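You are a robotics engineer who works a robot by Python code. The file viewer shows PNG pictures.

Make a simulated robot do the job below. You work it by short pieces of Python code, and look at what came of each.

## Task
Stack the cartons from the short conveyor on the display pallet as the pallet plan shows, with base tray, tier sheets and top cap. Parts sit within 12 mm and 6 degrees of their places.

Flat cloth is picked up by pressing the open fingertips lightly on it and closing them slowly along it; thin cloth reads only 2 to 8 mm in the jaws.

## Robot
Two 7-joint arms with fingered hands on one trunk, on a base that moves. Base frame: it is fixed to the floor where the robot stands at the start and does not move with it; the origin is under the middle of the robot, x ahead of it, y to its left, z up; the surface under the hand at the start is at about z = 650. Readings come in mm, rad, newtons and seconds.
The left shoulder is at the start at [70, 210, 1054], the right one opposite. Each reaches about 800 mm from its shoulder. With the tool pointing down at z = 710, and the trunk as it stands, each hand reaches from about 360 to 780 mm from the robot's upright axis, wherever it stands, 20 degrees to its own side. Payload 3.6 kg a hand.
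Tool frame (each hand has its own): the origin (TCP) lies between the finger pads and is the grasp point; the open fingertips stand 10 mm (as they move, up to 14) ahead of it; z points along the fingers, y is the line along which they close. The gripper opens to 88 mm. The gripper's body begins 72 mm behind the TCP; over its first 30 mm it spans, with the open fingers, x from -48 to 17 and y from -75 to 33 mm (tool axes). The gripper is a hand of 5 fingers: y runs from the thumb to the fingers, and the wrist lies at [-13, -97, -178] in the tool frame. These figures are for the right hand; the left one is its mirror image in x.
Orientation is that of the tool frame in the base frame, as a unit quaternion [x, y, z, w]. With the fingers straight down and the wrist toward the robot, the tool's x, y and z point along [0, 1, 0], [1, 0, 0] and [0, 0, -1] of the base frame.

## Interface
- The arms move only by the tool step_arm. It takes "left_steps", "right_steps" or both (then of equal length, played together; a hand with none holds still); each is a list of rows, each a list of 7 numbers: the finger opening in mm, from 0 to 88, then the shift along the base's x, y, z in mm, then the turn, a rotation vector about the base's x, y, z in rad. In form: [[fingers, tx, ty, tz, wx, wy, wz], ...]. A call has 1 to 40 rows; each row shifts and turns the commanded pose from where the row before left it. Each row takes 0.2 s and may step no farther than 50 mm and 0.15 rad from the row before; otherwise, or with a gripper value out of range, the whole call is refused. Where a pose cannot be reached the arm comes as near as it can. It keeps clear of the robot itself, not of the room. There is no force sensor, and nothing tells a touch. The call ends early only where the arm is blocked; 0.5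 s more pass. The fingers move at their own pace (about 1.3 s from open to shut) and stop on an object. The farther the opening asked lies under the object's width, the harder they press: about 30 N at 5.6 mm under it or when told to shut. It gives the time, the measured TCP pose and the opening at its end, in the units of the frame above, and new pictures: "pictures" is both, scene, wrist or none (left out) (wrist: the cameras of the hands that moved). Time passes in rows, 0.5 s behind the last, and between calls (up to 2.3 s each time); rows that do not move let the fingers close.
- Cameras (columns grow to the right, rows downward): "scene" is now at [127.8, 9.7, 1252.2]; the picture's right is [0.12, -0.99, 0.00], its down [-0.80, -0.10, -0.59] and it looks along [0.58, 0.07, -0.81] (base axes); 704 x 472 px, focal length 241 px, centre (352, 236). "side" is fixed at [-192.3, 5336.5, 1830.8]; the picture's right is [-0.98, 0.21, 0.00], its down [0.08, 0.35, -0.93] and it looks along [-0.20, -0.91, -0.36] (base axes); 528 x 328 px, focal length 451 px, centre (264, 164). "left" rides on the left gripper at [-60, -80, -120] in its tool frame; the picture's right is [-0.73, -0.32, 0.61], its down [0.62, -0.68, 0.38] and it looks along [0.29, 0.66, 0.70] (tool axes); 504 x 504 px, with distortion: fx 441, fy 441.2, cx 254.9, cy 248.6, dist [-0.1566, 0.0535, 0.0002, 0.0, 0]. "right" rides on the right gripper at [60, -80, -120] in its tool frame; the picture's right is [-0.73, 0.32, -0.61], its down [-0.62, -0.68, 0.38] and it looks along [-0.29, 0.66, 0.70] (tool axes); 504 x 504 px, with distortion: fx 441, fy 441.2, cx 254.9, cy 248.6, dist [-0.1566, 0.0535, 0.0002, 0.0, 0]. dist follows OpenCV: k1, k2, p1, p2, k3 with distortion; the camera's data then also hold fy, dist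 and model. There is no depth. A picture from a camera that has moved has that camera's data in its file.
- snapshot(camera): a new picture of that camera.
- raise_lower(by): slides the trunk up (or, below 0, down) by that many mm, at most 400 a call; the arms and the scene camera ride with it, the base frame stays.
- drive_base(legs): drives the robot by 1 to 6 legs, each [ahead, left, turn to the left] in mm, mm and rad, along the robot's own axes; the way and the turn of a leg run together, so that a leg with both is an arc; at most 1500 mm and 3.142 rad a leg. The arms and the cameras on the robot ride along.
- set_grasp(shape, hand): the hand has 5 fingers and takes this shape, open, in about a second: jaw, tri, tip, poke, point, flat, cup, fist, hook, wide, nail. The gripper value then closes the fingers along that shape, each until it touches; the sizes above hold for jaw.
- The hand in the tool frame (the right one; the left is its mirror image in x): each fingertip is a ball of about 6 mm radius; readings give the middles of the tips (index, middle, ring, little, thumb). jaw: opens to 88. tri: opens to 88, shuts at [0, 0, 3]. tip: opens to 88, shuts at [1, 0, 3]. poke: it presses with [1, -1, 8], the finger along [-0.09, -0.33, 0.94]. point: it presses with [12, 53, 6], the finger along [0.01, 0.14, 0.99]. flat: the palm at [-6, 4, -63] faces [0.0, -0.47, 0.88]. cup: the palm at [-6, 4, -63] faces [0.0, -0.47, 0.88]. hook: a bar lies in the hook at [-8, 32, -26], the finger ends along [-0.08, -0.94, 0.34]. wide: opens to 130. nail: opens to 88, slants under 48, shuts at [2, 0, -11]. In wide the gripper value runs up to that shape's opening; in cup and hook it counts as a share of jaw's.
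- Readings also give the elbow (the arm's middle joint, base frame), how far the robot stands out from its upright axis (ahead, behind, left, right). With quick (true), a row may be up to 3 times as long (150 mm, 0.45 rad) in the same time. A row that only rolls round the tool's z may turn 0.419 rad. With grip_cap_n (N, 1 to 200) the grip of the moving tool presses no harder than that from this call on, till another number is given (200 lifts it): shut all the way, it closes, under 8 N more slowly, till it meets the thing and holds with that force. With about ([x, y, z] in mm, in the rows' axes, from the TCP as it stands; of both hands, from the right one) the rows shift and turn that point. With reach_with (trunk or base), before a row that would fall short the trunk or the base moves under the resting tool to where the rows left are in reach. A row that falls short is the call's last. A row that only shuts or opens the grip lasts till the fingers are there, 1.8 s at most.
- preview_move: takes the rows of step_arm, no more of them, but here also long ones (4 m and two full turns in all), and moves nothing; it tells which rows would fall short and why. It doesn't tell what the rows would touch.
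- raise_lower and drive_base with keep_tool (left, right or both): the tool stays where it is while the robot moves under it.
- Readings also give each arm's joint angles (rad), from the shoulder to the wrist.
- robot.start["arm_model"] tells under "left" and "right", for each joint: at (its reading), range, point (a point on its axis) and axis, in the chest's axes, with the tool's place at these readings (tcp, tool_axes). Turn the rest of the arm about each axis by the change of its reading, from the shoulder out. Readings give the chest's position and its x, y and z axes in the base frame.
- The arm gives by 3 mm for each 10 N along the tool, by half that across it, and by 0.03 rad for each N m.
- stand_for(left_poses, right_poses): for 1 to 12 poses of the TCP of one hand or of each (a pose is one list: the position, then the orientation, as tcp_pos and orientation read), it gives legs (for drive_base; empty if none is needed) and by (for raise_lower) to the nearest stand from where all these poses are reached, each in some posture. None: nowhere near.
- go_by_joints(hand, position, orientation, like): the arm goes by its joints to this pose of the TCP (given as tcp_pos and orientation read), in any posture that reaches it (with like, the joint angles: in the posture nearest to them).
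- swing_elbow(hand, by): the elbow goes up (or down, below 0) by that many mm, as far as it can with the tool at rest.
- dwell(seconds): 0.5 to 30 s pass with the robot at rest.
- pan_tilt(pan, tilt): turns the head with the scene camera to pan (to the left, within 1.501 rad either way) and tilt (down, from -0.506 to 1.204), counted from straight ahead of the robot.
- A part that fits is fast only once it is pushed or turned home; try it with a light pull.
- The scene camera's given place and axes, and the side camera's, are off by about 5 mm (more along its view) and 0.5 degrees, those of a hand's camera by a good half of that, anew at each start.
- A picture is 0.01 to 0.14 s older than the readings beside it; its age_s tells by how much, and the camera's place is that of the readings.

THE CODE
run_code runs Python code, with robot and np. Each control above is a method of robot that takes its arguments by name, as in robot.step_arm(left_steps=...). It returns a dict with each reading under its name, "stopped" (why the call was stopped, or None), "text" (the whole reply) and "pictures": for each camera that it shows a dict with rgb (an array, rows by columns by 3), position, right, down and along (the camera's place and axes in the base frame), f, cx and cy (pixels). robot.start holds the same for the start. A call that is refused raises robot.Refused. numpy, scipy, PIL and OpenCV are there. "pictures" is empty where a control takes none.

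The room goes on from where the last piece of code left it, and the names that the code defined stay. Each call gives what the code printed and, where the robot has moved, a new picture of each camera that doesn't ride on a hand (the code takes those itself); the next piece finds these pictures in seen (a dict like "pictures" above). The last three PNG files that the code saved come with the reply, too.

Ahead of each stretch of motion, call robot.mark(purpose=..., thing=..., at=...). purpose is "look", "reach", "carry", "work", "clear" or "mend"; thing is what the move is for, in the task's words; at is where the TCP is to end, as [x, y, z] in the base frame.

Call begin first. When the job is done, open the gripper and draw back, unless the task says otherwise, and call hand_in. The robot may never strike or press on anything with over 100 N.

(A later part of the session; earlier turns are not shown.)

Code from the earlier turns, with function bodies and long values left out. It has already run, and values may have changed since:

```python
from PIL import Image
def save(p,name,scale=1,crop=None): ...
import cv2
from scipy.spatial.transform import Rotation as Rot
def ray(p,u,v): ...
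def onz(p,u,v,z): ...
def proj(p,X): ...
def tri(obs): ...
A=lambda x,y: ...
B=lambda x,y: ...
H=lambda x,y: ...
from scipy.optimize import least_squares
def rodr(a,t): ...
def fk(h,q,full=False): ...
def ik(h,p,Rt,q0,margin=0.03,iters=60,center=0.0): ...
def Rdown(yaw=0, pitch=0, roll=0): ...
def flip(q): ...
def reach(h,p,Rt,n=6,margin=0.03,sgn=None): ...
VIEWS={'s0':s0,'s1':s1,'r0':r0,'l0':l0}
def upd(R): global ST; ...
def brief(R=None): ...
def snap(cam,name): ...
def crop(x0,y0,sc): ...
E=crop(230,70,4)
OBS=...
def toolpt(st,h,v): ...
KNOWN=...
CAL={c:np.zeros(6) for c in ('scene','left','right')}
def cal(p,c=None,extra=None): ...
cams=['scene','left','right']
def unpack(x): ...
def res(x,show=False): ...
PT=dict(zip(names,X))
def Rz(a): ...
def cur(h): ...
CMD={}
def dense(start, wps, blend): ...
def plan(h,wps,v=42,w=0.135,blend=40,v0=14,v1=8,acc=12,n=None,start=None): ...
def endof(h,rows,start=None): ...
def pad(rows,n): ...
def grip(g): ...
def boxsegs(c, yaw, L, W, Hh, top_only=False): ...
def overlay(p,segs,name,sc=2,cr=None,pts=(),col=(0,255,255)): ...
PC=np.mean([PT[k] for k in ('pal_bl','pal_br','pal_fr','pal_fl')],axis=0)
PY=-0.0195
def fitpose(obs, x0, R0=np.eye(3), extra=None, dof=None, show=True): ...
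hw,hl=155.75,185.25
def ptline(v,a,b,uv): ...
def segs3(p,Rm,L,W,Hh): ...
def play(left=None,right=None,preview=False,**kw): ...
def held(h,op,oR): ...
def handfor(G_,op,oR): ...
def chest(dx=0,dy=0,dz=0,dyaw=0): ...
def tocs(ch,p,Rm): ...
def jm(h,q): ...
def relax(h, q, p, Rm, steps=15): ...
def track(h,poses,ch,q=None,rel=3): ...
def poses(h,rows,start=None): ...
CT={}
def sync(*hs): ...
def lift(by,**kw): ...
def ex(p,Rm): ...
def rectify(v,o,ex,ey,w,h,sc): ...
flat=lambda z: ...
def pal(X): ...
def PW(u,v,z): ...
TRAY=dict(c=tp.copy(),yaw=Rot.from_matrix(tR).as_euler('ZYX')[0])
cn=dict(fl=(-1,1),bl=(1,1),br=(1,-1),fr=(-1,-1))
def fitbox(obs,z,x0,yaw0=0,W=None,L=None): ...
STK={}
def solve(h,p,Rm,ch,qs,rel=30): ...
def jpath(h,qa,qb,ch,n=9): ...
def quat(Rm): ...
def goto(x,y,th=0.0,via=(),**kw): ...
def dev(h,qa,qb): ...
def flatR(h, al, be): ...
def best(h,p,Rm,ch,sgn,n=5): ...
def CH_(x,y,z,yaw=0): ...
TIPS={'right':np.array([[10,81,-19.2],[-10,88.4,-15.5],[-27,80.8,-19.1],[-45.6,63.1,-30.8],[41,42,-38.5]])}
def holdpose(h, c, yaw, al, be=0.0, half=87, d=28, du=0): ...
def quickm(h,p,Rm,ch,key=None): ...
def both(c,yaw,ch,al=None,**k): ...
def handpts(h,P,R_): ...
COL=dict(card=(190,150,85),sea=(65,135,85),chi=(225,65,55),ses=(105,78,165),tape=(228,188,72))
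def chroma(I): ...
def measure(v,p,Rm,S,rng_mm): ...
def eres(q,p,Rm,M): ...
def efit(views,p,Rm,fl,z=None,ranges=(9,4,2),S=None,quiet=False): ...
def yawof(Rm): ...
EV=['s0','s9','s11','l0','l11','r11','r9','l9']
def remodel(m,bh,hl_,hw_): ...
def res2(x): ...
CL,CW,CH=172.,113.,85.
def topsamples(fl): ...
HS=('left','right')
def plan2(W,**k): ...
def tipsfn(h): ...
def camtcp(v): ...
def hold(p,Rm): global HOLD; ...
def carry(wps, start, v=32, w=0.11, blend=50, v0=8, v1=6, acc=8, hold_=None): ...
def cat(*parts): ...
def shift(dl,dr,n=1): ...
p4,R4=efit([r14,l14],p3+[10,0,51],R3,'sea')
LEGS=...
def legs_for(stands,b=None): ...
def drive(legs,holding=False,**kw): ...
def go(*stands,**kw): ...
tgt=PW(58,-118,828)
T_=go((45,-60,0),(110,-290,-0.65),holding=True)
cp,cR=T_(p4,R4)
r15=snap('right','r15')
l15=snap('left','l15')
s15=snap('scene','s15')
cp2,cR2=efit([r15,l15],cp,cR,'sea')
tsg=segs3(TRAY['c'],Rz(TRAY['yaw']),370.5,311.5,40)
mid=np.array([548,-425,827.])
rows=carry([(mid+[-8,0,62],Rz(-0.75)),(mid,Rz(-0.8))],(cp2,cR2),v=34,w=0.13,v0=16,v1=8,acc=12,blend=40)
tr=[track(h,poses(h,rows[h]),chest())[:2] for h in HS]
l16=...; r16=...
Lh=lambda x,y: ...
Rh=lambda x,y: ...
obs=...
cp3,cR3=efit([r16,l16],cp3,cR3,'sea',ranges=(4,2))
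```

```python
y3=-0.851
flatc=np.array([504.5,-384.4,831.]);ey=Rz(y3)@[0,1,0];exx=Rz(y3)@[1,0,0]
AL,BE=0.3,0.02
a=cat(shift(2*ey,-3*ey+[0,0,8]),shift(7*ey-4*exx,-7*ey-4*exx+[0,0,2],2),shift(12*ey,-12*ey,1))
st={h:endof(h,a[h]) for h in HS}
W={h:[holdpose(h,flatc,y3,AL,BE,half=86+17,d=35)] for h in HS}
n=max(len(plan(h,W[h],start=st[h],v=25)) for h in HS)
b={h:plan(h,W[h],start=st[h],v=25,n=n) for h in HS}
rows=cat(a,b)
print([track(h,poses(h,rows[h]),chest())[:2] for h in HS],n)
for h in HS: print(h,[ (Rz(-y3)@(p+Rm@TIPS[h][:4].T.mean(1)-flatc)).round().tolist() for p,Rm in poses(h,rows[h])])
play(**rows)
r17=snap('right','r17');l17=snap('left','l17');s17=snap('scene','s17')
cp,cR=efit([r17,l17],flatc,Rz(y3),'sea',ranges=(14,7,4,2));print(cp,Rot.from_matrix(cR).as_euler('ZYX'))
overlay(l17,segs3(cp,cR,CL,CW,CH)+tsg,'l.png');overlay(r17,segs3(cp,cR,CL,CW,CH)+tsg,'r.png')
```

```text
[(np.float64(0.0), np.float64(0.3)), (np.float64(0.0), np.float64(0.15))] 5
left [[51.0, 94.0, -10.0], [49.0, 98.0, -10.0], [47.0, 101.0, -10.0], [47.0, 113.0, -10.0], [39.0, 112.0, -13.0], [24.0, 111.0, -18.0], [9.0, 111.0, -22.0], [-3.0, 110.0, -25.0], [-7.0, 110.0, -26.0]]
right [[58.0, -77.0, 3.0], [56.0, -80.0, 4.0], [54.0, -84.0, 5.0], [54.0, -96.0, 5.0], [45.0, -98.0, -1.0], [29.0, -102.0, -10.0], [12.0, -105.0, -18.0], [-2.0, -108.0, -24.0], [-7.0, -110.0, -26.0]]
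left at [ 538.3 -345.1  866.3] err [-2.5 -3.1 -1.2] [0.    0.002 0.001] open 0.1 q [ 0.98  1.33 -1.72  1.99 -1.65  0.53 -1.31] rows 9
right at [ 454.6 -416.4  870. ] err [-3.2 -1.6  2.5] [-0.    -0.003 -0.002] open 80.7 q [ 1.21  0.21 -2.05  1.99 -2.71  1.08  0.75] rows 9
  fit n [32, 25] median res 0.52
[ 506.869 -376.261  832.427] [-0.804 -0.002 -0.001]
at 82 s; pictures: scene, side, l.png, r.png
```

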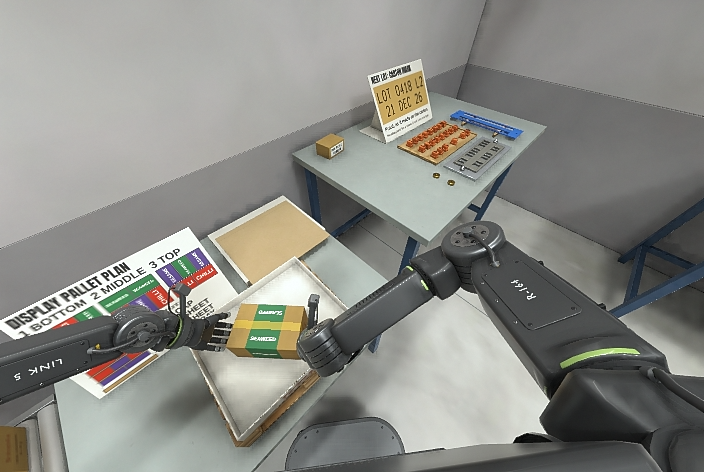

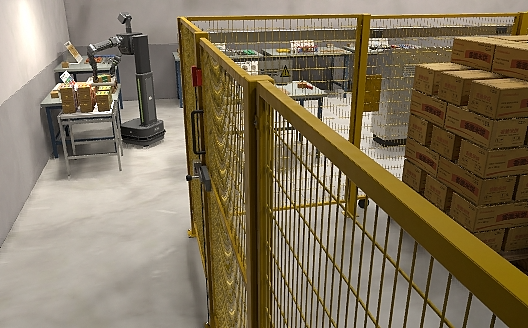

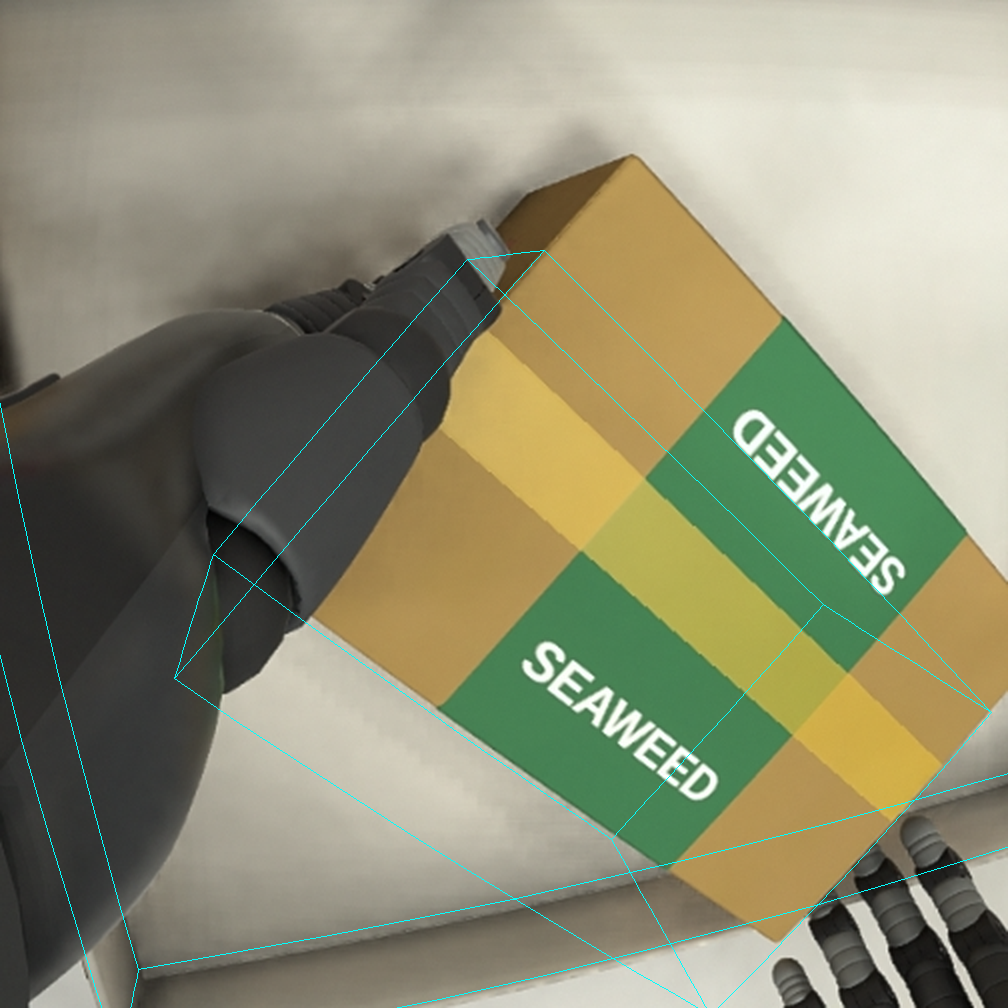

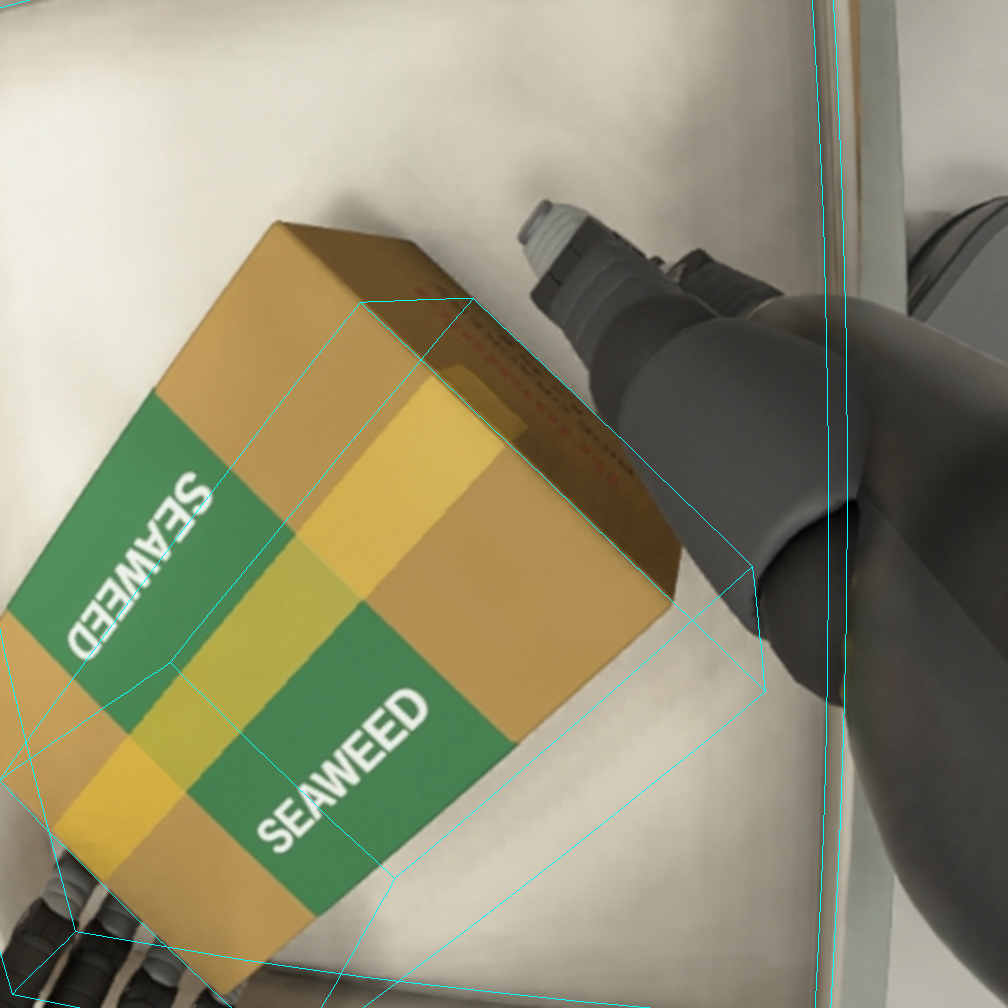

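```python
def coarse(views,p,Rm,fl,span=36,yaws=(-0.08,0,0.08),pitches=(0,)):
    g=np.array([[x,y,0] for x in (-52,-44,-16,-6,6,16,44,52) for y in (-80,-60,-43,-33,33,43,60,80)]+[[x,y,0] for x in (-52,-16,-6,6,16,52) for y in (-15,15)],float)
    mix=0.55*np.array(COL['tape'])+0.45*np.array(COL[fl])
    col=chroma([(mix if abs(x)<10 else COL[fl]) if abs(y)<38 else (COL['tape'] if abs(x)<10 else COL['card']) for x,y,_ in g])
    offs=np.array([[a,b,0] for a in np.arange(-span,span+1,3.) for b in np.arange(-span,span+1,3.)]);best_=(1e9,)
    CI=[(cal(v),chroma(cv2.GaussianBlur(v['rgb'],(3,3),0)),v['rgb'].max(2)) for v in views]
    for dy in yaws:
      for pt in pitches:
        R2=Rz(dy)@Rm@rodr(np.array([0,1.,0]),pt);X=(p+offs[:,None]+(g@R2.T)[None]).reshape(-1,3);sc=0
        for q,I,V in CI:
            uv=np.round(proj(q,X)).astype(int);ok=(uv[:,0]>=0)&(uv[:,0]<I.shape[1])&(uv[:,1]>=0)&(uv[:,1]<I.shape[0]);uv[~ok]=0
            e=np.linalg.norm(I[uv[:,1],uv[:,0]]-np.tile(col,(len(offs),1)),axis=1);e=np.minimum(e,0.12);e[~ok]=0.08
            sc=sc+e.reshape(len(offs),-1).mean(1)
        i=np.argmin(sc)
        if sc[i]<best_[0]: best_=(sc[i],p+offs[i],R2)
    return best_[1],best_[2]
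def find(views,p,Rm,fl,z=None,quiet=False,**k):
    p,Rm=coarse(views,np.array(p,float),Rm,fl,**k);return efit(views,p,Rm,fl,z=z,ranges=(7,3.5,2),quiet=quiet)
cp,cR=find([r17,l17,s17],flatc,Rz(y3),'sea');print(cp,Rot.from_matrix(cR).as_euler('ZYX'))
for v in (r17,l17,s17): print(v['cam'],*[np.round(a,3) for a in (lambda t:(t[0],yawof(t[1])))(efit([v],cp,Rz(yawof(cR)),'sea',z=cp[2],quiet=True))])
G=crop(160,170,4)
obs=[(l15,[hw,-hl,0],H(926,99)),(r15,[hw,-hl,0],H(98,76)),(r15,[-hw,-hl,0],H(788,141)),(r15,[-hw,hl,0],H(648,917)),(l16,[hw,-hl,0],H(869,210)),(r16,[hw,-hl,0],H(184,206)),(s15,[hw,hl,0],G(93,655)),(s15,[-hw,-hl,0],G(802,601))]
tp,tR=fitpose(obs,TRAY['c'],Rz(TRAY['yaw']),extra=lambda p,Rm:[Rm[2,0]*1000,Rm[2,1]*1000]);print(tp,yawof(tR),TRAY)
overlay(s17,segs3(tp,tR,370.5,311.5,40)+segs3(cp,cR,CL,CW,CH)+boxsegs(PC,PY,400,317,89,True),'a.png',6,(180,245,380,455))
```

```text
fit n [78, 75, 92] median res 0.93
[ 525.041 -395.095  832.538] [-0.804 -0.002  0.   ]
right [ 524.668 -394.829  832.537] -0.806
left [ 525.629 -395.773  832.528] -0.805
scene [ 526.312 -394.137  832.537] -0.803
res [-2.7 -4.1 -0.2 -1.1  1.3 -0.1  0.  -0.  -0.8 -1.2  2.  -1.5 -1.  -0.2  0.5  0.4  0.  -0.1]
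[ 536.003 -406.48   782.974] 0.013296492518229841 {'c': array([ 539.092, -407.191,  780.52 ]), 'yaw': np.float64(0.01518989735773914)}
at 82 s; pictures: a.png
```

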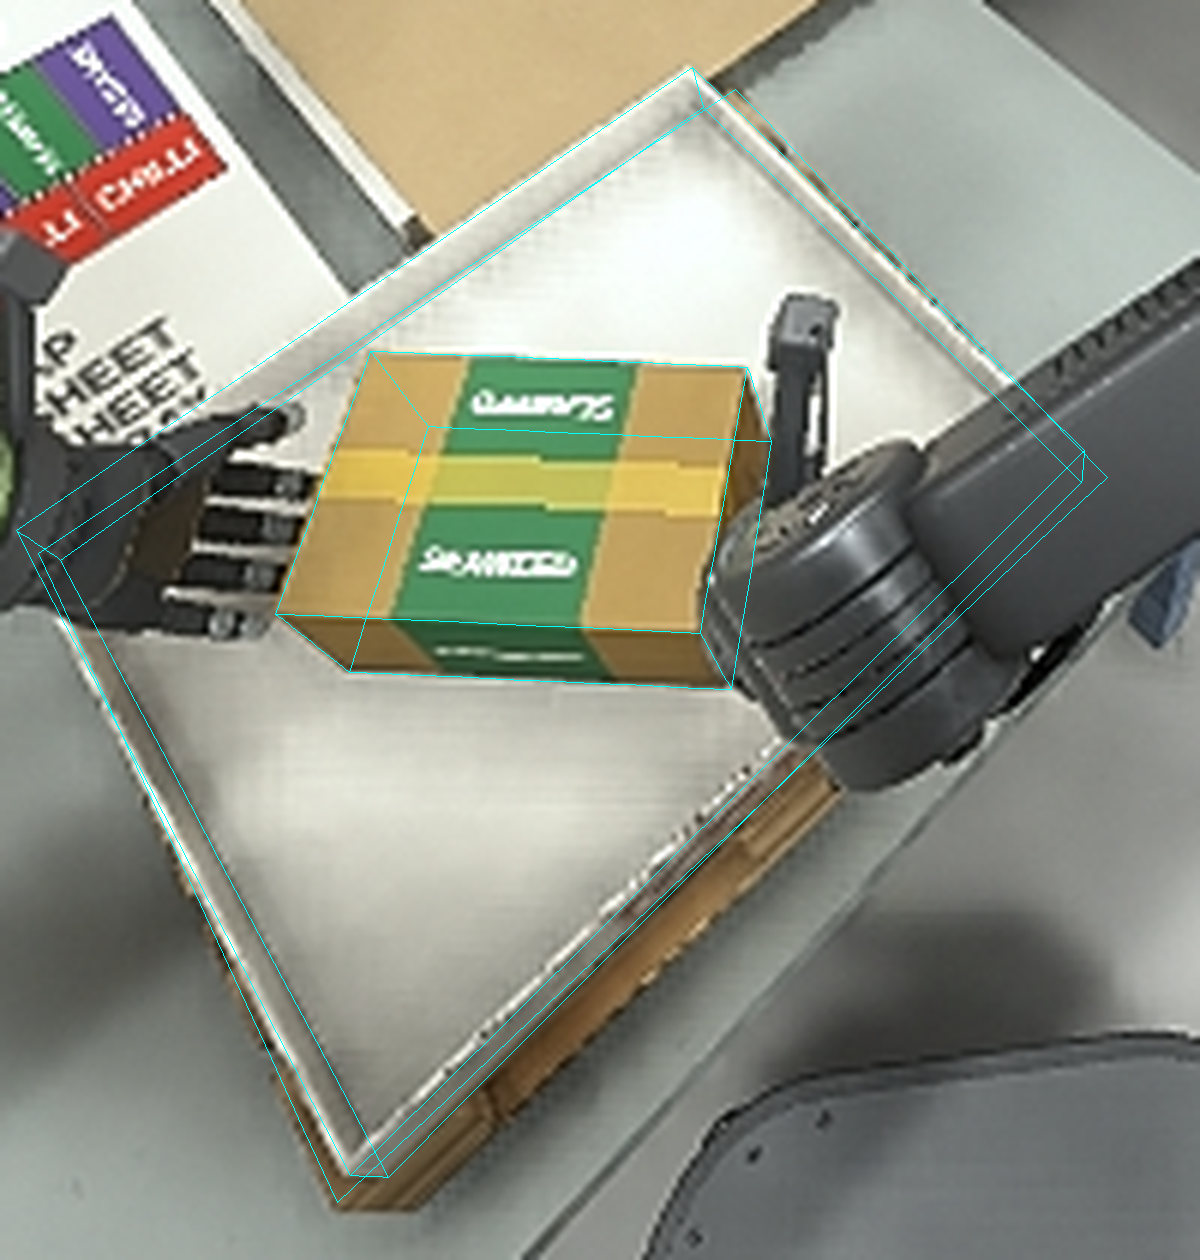

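```python
save(s15,'a.png',12,(205,395,285,460));save(s15,'b.png',12,(325,280,415,360));save(r15,'c.png',6,(30,10,230,110))
```

```text
at 82 s; pictures: a.png, b.png, c.png
```

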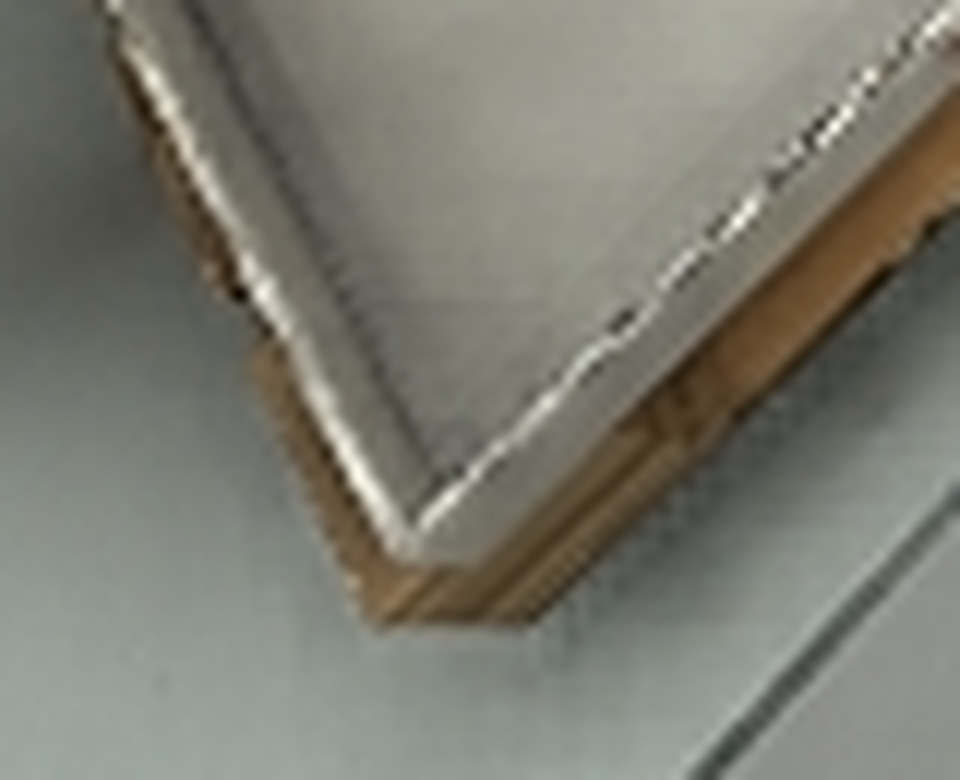

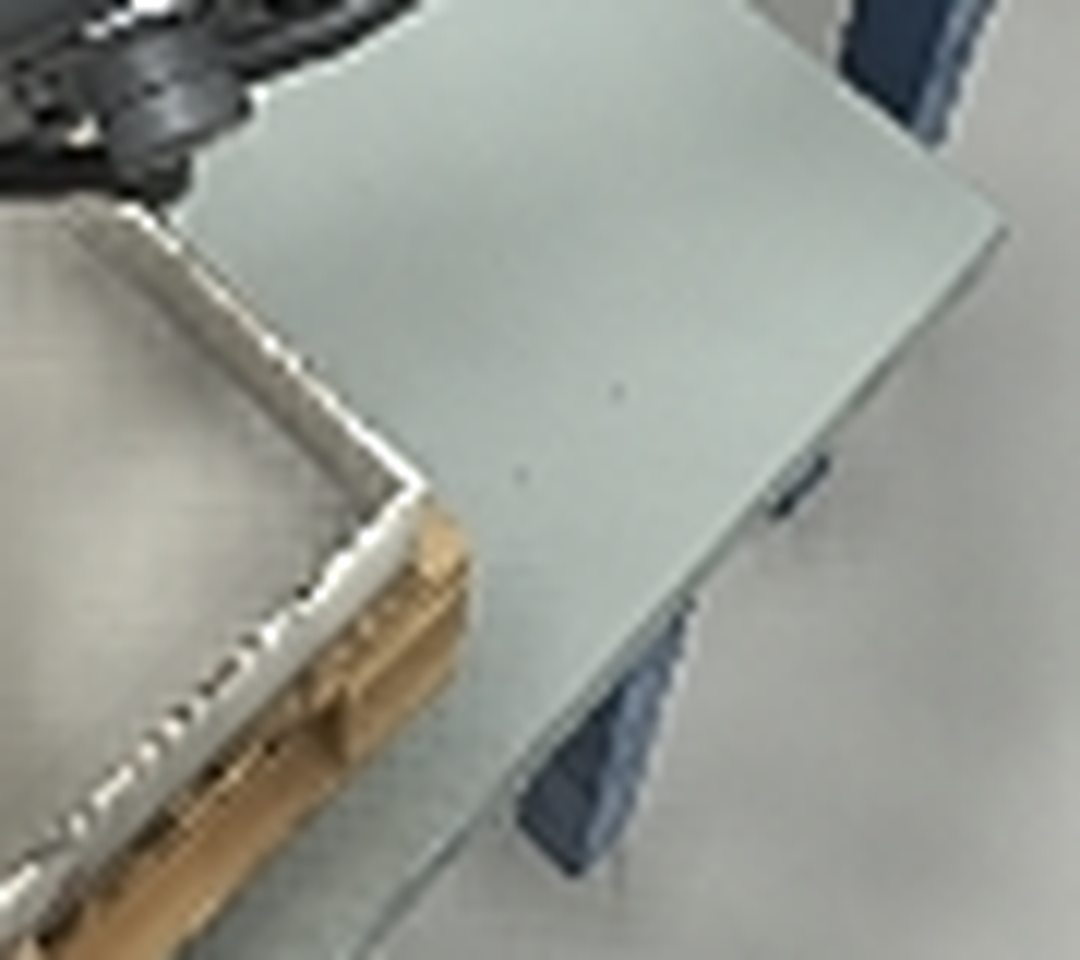

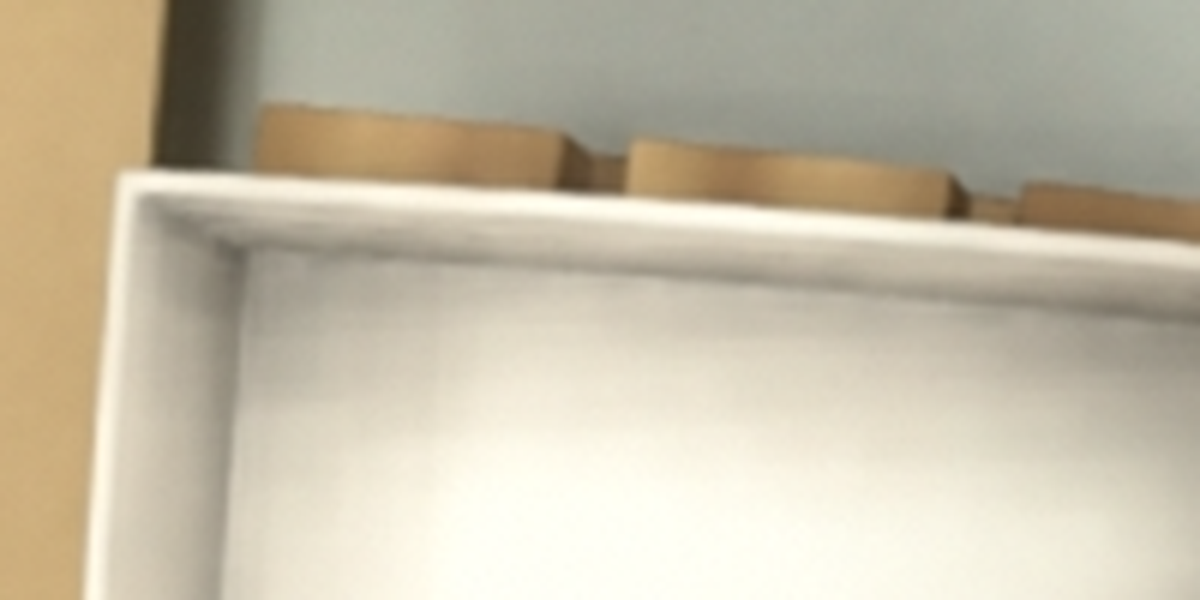

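```python
Ga=crop(205,395,12);Gb=crop(325,280,12);Gc=crop(30,10,6);G8=crop(230,130,5);G15=crop(160,170,4)
OBS['pal_fl'].update(s15=Ga(374,632),s8=G8(102,913));OBS['pal_fl0'].update(s15=Ga(532,628),s8=G8(158,991))
OBS['pal_fr'].update(s15=Gb(475,550),s8=G8(985,843));OBS['pal_fr0'].update(s15=Gb(459,675),s8=G8(943,922));OBS['pal_br'].update(r15=Gc(262,102))
OBS['table_fr']=dict(s3=E(1130,1066),s15=Gb(1006,218),l15=H(992,704))
OBS['t2_fl']=dict(s15=Ga(403,563),s8=G8(107,878),r15=H(648,917))
OBS['t2_fr']=dict(s15=Gb(430,485),s8=G8(981,781),r15=H(788,141))
OBS['t2_br']=dict(l15=H(926,99),r15=Gc(118,170),l16=H(869,210),r16=H(184,206))
OBS['t2_bl']=dict(s15=G15(93,655),s8=G8(195,379))
OBS['cap_bl']=dict(s15=G15(191,265),s8=G8(502,130),r8=H(559,28))
OBS['cap_br']=dict(s15=G15(493,101),s8=G8(918,103))
pn=[n for n in OBS if n[:3] not in('chi','ses','sea')]
for n in pn:
    if n not in PT: PT[n]=tri([(cal(VIEWS[v]),*uv) for v,uv in OBS[n].items()])[0]
BX=dict(STK);BX['sea0']=(cp,yawof(cR));keys=list(BX)
MS=[(v,k,measure(VIEWS[v],BX[k][0],Rz(BX[k][1]),topsamples(k[:3]),2.5)) for k in keys for v in (EV if k!='sea0' else ['s17','l17','r17'])]
MS=[m for m in MS if m[2] is not None and len(m[2][0])>12]
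vn2=sorted({v for n in pn for v in OBS[n]}|{m[0] for m in MS})
def res3(x,show=False):
    cc=x[:18].reshape(3,6);e=x[18:18+6*len(vn2)].reshape(-1,6);o=18+6*len(vn2)
    b=x[o:o+21].reshape(7,3);z2,z3,z0=x[o+21:o+24];X=x[o+24:].reshape(-1,3)
    P={v:cal(VIEWS[v],cc[cams.index(VIEWS[v]['cam'])],e[i]) for i,v in enumerate(vn2)};out=[]
    for n,Xi in zip(pn,X):
        rr={v:proj(P[v],Xi)[0]-uv for v,uv in OBS[n].items()}
        for v in rr: out.append(rr[v]/(0.4 if v[0]=='s' else 0.6))
        if show and n[:4] not in('plan','boar'): print(n,Xi.round(1),{v:float(np.linalg.norm(t).round(1)) for v,t in rr.items()})
    for v,Xk,uv in KNOWN: out.append((proj(P[v],Xk)[0]-uv)/0.8)
    for v,k,M in MS:
        i=keys.index(k);out.append(eres(P[v],np.array([b[i,0],b[i,1],{'R':z2,'L':z3,'0':z0}[k[3]]]),Rz(b[i,2]),M)/2.5)
    out.append((cc/np.array([[5,5,7,.008,.008,.008],[3,3,4,.005,.005,.005],[3,3,4,.005,.005,.005]])).ravel())
    out.append((e/np.array([.7,.7,.7,.002,.002,.002])).ravel())
    g=lambda n:X[pn.index(n)]
    for grp in (['pal_bl','pal_br','pal_fr','pal_fl'],['pal_fl0','pal_fr0','table_fl','table_bl','board_bl','table_fr'],['tray_fl','tray_fr','tray_br','tray_bl'],['t2_fl','t2_fr','t2_br','t2_bl'],['cap_bl','cap_br']):
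        z=np.array([g(n)[2] for n in grp]);out.append((z-z.mean())/0.7)
    out.append((g('pal_fl')-g('pal_fl0'))[:2]/0.7);out.append((g('pal_fr')-g('pal_fr0'))[:2]/0.7)
    return np.concatenate(out)
x0=np.r_[np.concatenate([CAL[k] for k in cams]),np.zeros(6*len(vn2)),np.array([[*BX[k][0][:2],BX[k][1]] for k in keys]).ravel(),821,906,832,np.array([PT[n] for n in pn]).ravel()]
so=least_squares(res3,x0,loss='soft_l1',x_scale='jac',max_nfev=20);x=so.x;o=18+6*len(vn2);res3(x,True)
for i,k in enumerate(cams): CAL[k]=x[6*i:6*i+6].copy()
PT.update(dict(zip(pn,x[o+24:].reshape(-1,3))));z2,z3,z0=x[o+21:o+24]
for i,k in enumerate(keys[:6]): STK[k]=(np.array([x[o+3*i],x[o+3*i+1],z2 if k[3]=='R' else z3]),x[o+3*i+2])
print(CAL,z2,z3,z0,x[o:o+21].reshape(7,3))
def rect(pre):
    fl,bl,br,fr=[PT[pre+k] for k in ('fl','bl','br','fr')];a=(bl-fl+br-fr)/2;b=(fl-fr+bl-br)/2
    return (fl+bl+br+fr)/4,(np.arctan2(a[1],a[0])+np.arctan2(-b[0],b[1]))/2,np.linalg.norm(a),np.linalg.norm(b)
print(rect('pal_'),rect('t2_'),rect('tray_'),sep='\n')
```

```text
pal_bl [ 703.3 -210.8  738.7] {'s0': 1.4, 's1': 0.4, 's2': 0.3, 's3': 0.2, 'r0': 0.4, 'l3': 0.9}
pal_br [ 694.8 -612.7  739.1] {'s0': 0.6, 's1': 0.7, 's2': 0.2, 's3': 0.3, 'r3': 0.2, 'r15': 0.8}
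pal_fr [ 377.5 -605.3  738.7] {'s0': 0.2, 's1': 0.5, 's2': 0.4, 's3': 0.3, 's15': 0.3, 's8': 0.1}
pal_fl [ 384.6 -205.1  738.8] {'s0': 0.3, 's1': 0.4, 's2': 0.1, 's3': 0.2, 's15': 0.3, 's8': 0.5}
pal_fl0 [ 384.6 -205.2  649.1] {'s0': 0.3, 's1': 0.3, 's2': 0.4, 's3': 0.3, 's15': 0.3, 's8': 0.3}
pal_fr0 [ 377.2 -605.5  649.3] {'s0': 0.4, 's1': 1.6, 's2': 0.2, 's3': 0.3, 's15': 0.2, 's8': 0.2}
tray_fl [ 785.  -425.9  730.3] {'s0': 0.7, 's1': 0.7, 's2': 0.0, 's3': 0.8, 'r3': 0.3}
tray_fr [ 792.9 -797.9  730.2] {'s0': 0.5, 's1': 0.4, 's2': 0.3, 's3': 0.3}
tray_br [1104.8 -789.8  730.4] {'s0': 0.2, 's3': 0.3}
tray_bl [1098.7 -416.9  730.3] {'s3': 0.2, 'r3': 0.2}
sheet_fr [ 753.7 -788.4  688.9] {'s0': 0.2, 's1': 0.2, 's2': 0.1, 's3': 0.1}
table_fl [332.7 115.7 648.6] {'s0': 0.4, 's2': 0.3, 's3': 0.7}
table_bl [1127.7  136.5  649.1] {'s0': 0.3, 's1': 0.1, 's2': 0.2}
table_fr [ 355.8 -820.2  649.1] {'s3': 0.6, 's15': 0.3, 'l15': 0.4}
t2_fl [ 378.4 -224.1  784.1] {'s15': 0.1, 's8': 0.8, 'r15': 0.4}
t2_fr [ 384.1 -594.1  784.4] {'s15': 0.2, 's8': 0.3, 'r15': 0.2}
t2_br [ 692.7 -589.   784.1] {'l15': 0.2, 'r15': 0.3, 'l16': 0.1, 'r16': 0.3}
t2_bl [ 689.  -221.6  784. ] {'s15': 0.3, 's8': 0.6}
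cap_bl [1101.3 -414.8  690.1] {'s15': 0.1, 's8': 0.2, 'r8': 0.2}
cap_br [1112.  -790.9  690. ] {'s15': 0.2, 's8': 0.2}
{'scene': array([ 6.572, -2.404, 10.938, -0.003,  0.009, -0.002]), 'left': array([-2.405,  0.779,  1.022, -0.004, -0.003, -0.003]), 'right': array([ 1.292,  1.206,  6.985,  0.005,  0.002, -0.003])} 821.2641376688814 905.9659113883537 832.3340205135864 [[ 756.079  275.396    0.026]
 [ 591.932  271.369    0.022]
 [ 427.47   267.412    0.025]
 [ 421.792  524.95     0.041]
 [ 585.671  528.694    0.042]
 [ 749.599  532.79     0.043]
 [ 525.415 -395.639   -0.806]]
(array([ 540.026, -408.477,  738.859]), np.float64(-0.02006403908312141), np.float64(318.06206745701695), np.float64(401.1722819436889))
(array([ 536.042, -407.177,  784.165]), np.float64(0.012415097397864595), np.float64(309.6292832771201), np.float64(368.74720391759433))
(array([ 945.362, -607.626,  730.288]), np.float64(0.023079610875023224), np.float64(312.95140958924753), np.float64(372.4895494897388))
at 82 s; pictures: none, as the robot has not moved
```

```python
PC=np.array([539.7,-408.3,741.]);PY=-0.020
for h in HS:
    a=[];b=[]
    for k,v in VIEWS.items():
        if v['cam']==h and 'state' in v and k not in('r3','l3','r9','l9','r15','l15'):
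            stt=v['state'];p=np.array(stt[h+'_tcp_pos']);Rm=Rot.from_quat(stt[h+'_orientation']).as_matrix();M=np.array([v['right'],v['down'],v['along']]).T
            a.append(Rm.T@(v['position']-p));b.append(Rm.T@M)
    print(h,np.median(a,0),np.std(a,0),len(a));CT[h]=(np.median(a,0),Rot.from_matrix(b).mean().as_matrix())
sync()
for h in HS: print((CMD[h]['p']-cur(h)[0]).round(1))
cp,cR=efit([r17,l17,s17],cp,cR,'sea',ranges=(3,2));yw=yawof(cR)
SQ=11
def seq(h,c,yw,halfs,d,**k): return [holdpose(h,c,yw,AL,BE,half=86+x,d=d,**k) for x in halfs]
rows=plan2({h:seq(h,cp,yw,[5],35) for h in HS},v=18,v1=8)
st={h:endof(h,rows[h]) for h in HS}
rows=cat(rows,{h:plan(h,seq(h,cp,yw,[-SQ],35),start=st[h],v=8,v0=6,v1=4,n=3) for h in HS},shift([0,0,0],[0,0,0]),shift([0,0,14],[0,0,14],2))
play(**rows)
def inhand(p,Rm,fl,tag,**k):
    l,r=snap('left','l'+tag),snap('right','r'+tag)
    p2,R2=find([l,r],p,Rm,fl,span=12,yaws=(0,),**k)
    print('carton',p2.round(1),'ypr',Rot.from_matrix(R2).as_euler('ZYX').round(3),'vs expected',(p2-p).round(1))
    for v in (l,r):
        h=v['cam'];P,Rh_=camtcp(v);print(' ',h,np.array([R2.T@(P+Rh_@t-p2) for t in ST[h+'_fingertips'][:4]]).round().astype(int).tolist(),'n',tipsfn(h)[:4,2])
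    return p2,R2
cp,cR=inhand(cp+[0,0,14],cR,'sea','18')
```

```text
left [ -60.797  -80.996 -120.655] [0.773 1.111 0.798] 8
right [  59.796  -80.493 -120.222] [0.914 0.888 0.683] 12
[ 0.7  0.3 -1. ]
[-0.3  0.2 -1.5]
  fit n [79, 75, 92] median res 0.79
left at [ 541.5 -366.5  883.7] err [2.1 4.6 1.1] [ 0.017 -0.007  0.001] open 80.6 q [ 1.01  1.3  -1.68  2.03 -1.78  0.59 -1.1 ] rows 9
right at [ 498.  -412.1  881.4] err [-2.2 -3.3 -1.2] [-0.009  0.017 -0.004] open 0.0 q [ 1.28  0.13 -2.02  1.86 -2.54  0.98  0.63] rows 9
  fit n [73, 74] median res 0.3
carton [ 526.4 -396.1  845.4] ypr [-0.801  0.028  0.005] vs expected [ 1.1 -0.4 -0.7]
  left [[19, 92, -17], [4, 92, -33], [-16, 91, -32], [-41, 91, -15]] n [-59.7 -60.2 -59.  -58.4]
  right [[20, -92, -18], [5, -92, -33], [-16, -91, -30], [-39, -91, -18]] n [-59.6 -59.5 -58.8 -58.8]
at 85 s; pictures: scene, side
```

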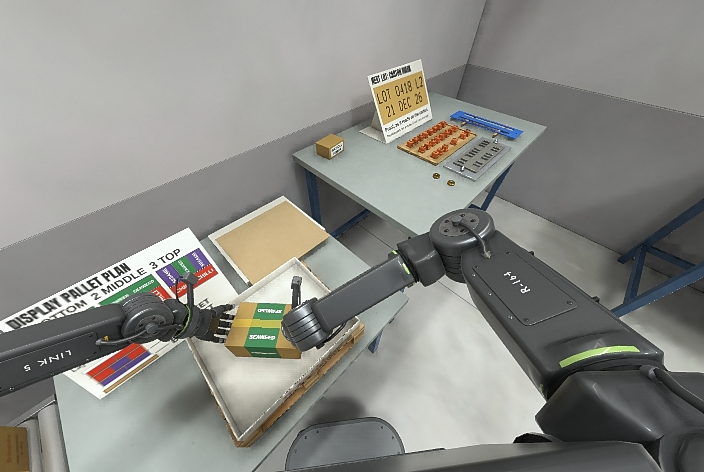

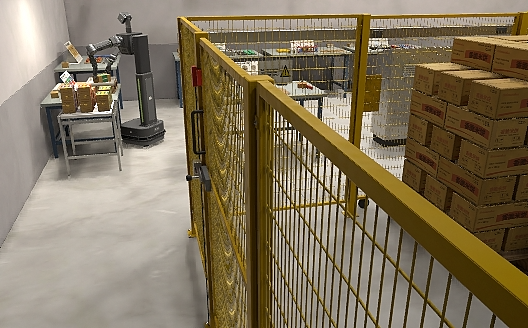

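```python
hold(cp,cR)
RP=Rz(PY-np.pi/2)
robot.mark(purpose="carry",thing="seaweed carton",at=list(PW(58.5,-117.3,832.3)+RP@HOLD['right'][0]))
def run(rows,check=True):
    if check:
        R=robot.preview_move(left_steps=rows['left'][:40],right_steps=rows['right'][:40])
        if not R['text'].startswith('every'): print(R['text']);raise RuntimeError('out of reach')
    return play(**rows)
g1=PW(50,-106,843)
run(carry([(PW(15,-40,846),Rz(-1.3)),(g1,RP)],(cp,cR),v=28,blend=60))
cp,cR=inhand(g1,RP,'sea','19');print(pal(cp),yawof(cR)-yawof(RP))
TRAY=dict(c=rect('t2_')[0],yaw=0.0124)
tsg=segs3(TRAY['c'],Rz(TRAY['yaw']),370,311,42)
s19=snap('scene','s19')
Image.fromarray(np.hstack([VIEWS['l19']['rgb'],VIEWS['r19']['rgb']])).save('b.png')
overlay(s19,tsg+segs3(cp,cR,CL,CW,CH),'a.png',5,(180,235,380,455))
```

```text
left at [ 620.7 -504.4  880.3] err [6.  1.5 0.5] [-0.    -0.027  0.005] open 0.0 q [ 1.15  0.55 -1.52  0.94 -1.19  1.23 -2.37] rows 10
right at [ 555.4 -503.4  878.6] err [-4.9  1.2 -1.5] [0.008 0.023 0.   ] open 0.0 q [ 1.28 -0.02 -1.98  1.55 -2.43  1.28  1.16] rows 10
  fit n [67, 74] median res 0.82
carton [ 586.3 -515.2  842.1] ypr [-1.597  0.009 -0.016] vs expected [-1.3  0.1 -0.9]
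  left [[18, 91, -15], [3, 90, -29], [-17, 91, -29], [-41, 91, -14]] n [-56.7 -56.2 -56.6 -56.8]
  right [[20, -89, -22], [5, -89, -36], [-16, -89, -34], [-39, -88, -21]] n [-56.5 -56.3 -57.1 -55.8]
[  48.747 -105.915  101.064] -0.006137602255831931
at 88 s; pictures: scene, side, b.png, a.png
```

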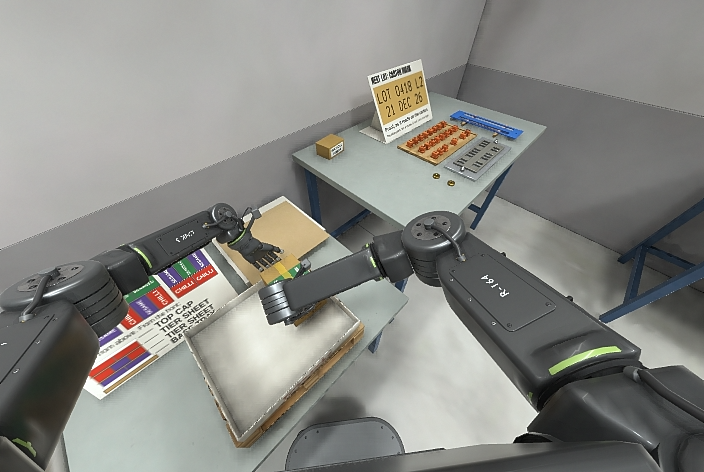

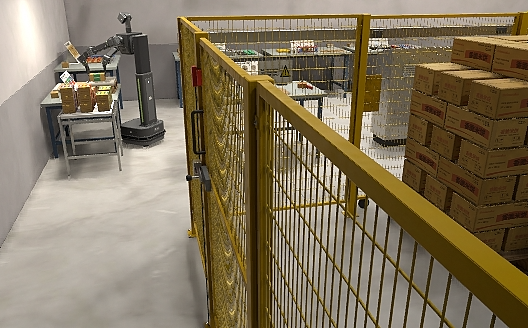

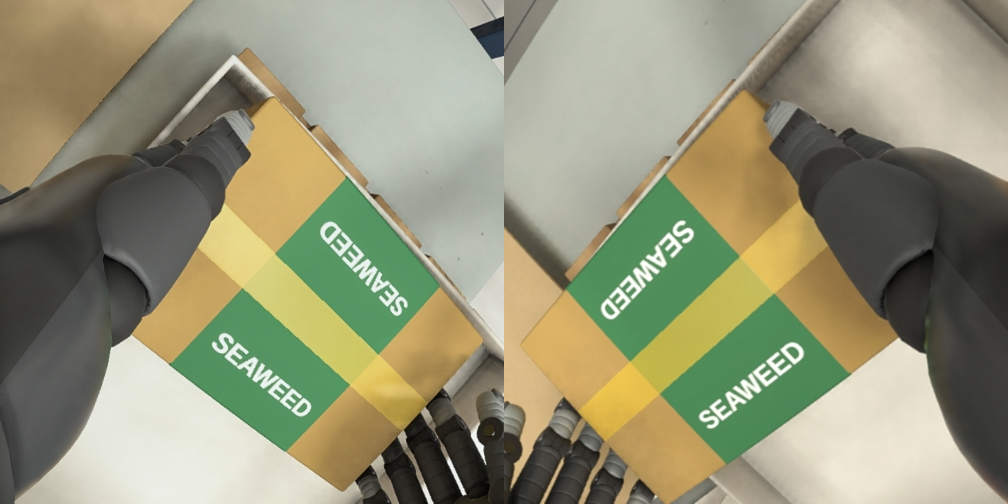

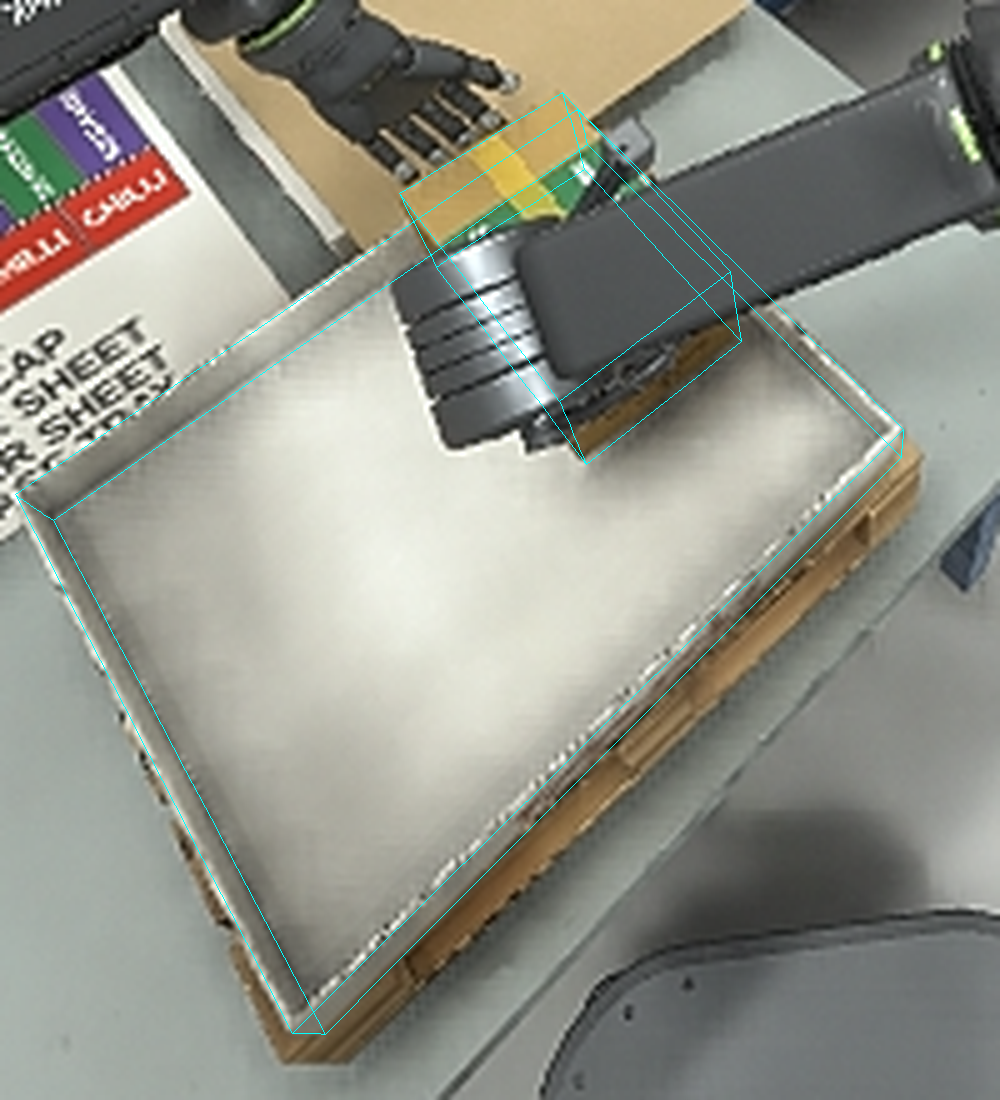

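```python
hold(cp,cR)
ZT1=832.3
fin=PW(58.5,-117.3,ZT1-1)
a=carry([(PW(55,-124,841),RP),(PW(65,-124.7,841),RP)],(cp,cR),v=8,v0=6,v1=3,acc=3,blend=4)
z_=shift([0,0,0],[0,0,0])
b=carry([(PW(59,-118,838),RP),(fin,RP)],(PW(65,-124.7,841),RP),v=6,v0=5,v1=3,acc=3,blend=4)
run(cat(a,z_,b))
cp,cR=inhand(fin,RP,'sea','20');print(pal(cp),yawof(cR)-yawof(RP))
s20=snap('scene','s20')
nom=boxsegs(PW(0,0,784),PY,370,311,42)
overlay(s20,nom+boxsegs(PC,PY,400,317,89,True),'a.png',5,(180,235,380,455));overlay(VIEWS['l20'],nom+boxsegs(PC,PY,400,317,89,True),'l.png')
```

```text
left at [ 630.4 -515.2  871.5] err [6.8 1.7 2.1] [ 0.001 -0.028  0.007] open 0.0 q [ 1.14  0.48 -1.51  0.81 -1.19  1.23 -2.42] rows 10
right at [ 564.7 -516.3  867.4] err [-4.5 -0.4 -1.4] [ 0.005  0.033 -0.003] open 0.0 q [ 1.26 -0.02 -1.98  1.48 -2.45  1.24  1.13] rows 10
  fit n [67, 74] median res 0.63
carton [ 598.3 -527.6  831.4] ypr [-1.59  -0.     0.002] vs expected [ 2.4 -0.8  0.1]
  left [[18, 91, -15], [3, 91, -29], [-16, 92, -27], [-41, 91, -14]] n [-56.7 -56.2 -56.8 -56.8]
  right [[20, -91, -19], [5, -90, -34], [-15, -90, -32], [-39, -90, -18]] n [-56.5 -55.8 -55.5 -55.8]
[  60.956 -118.058   90.427] 0.0008805837324963317
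at 90 s; pictures: scene, side, a.png, l.png
```

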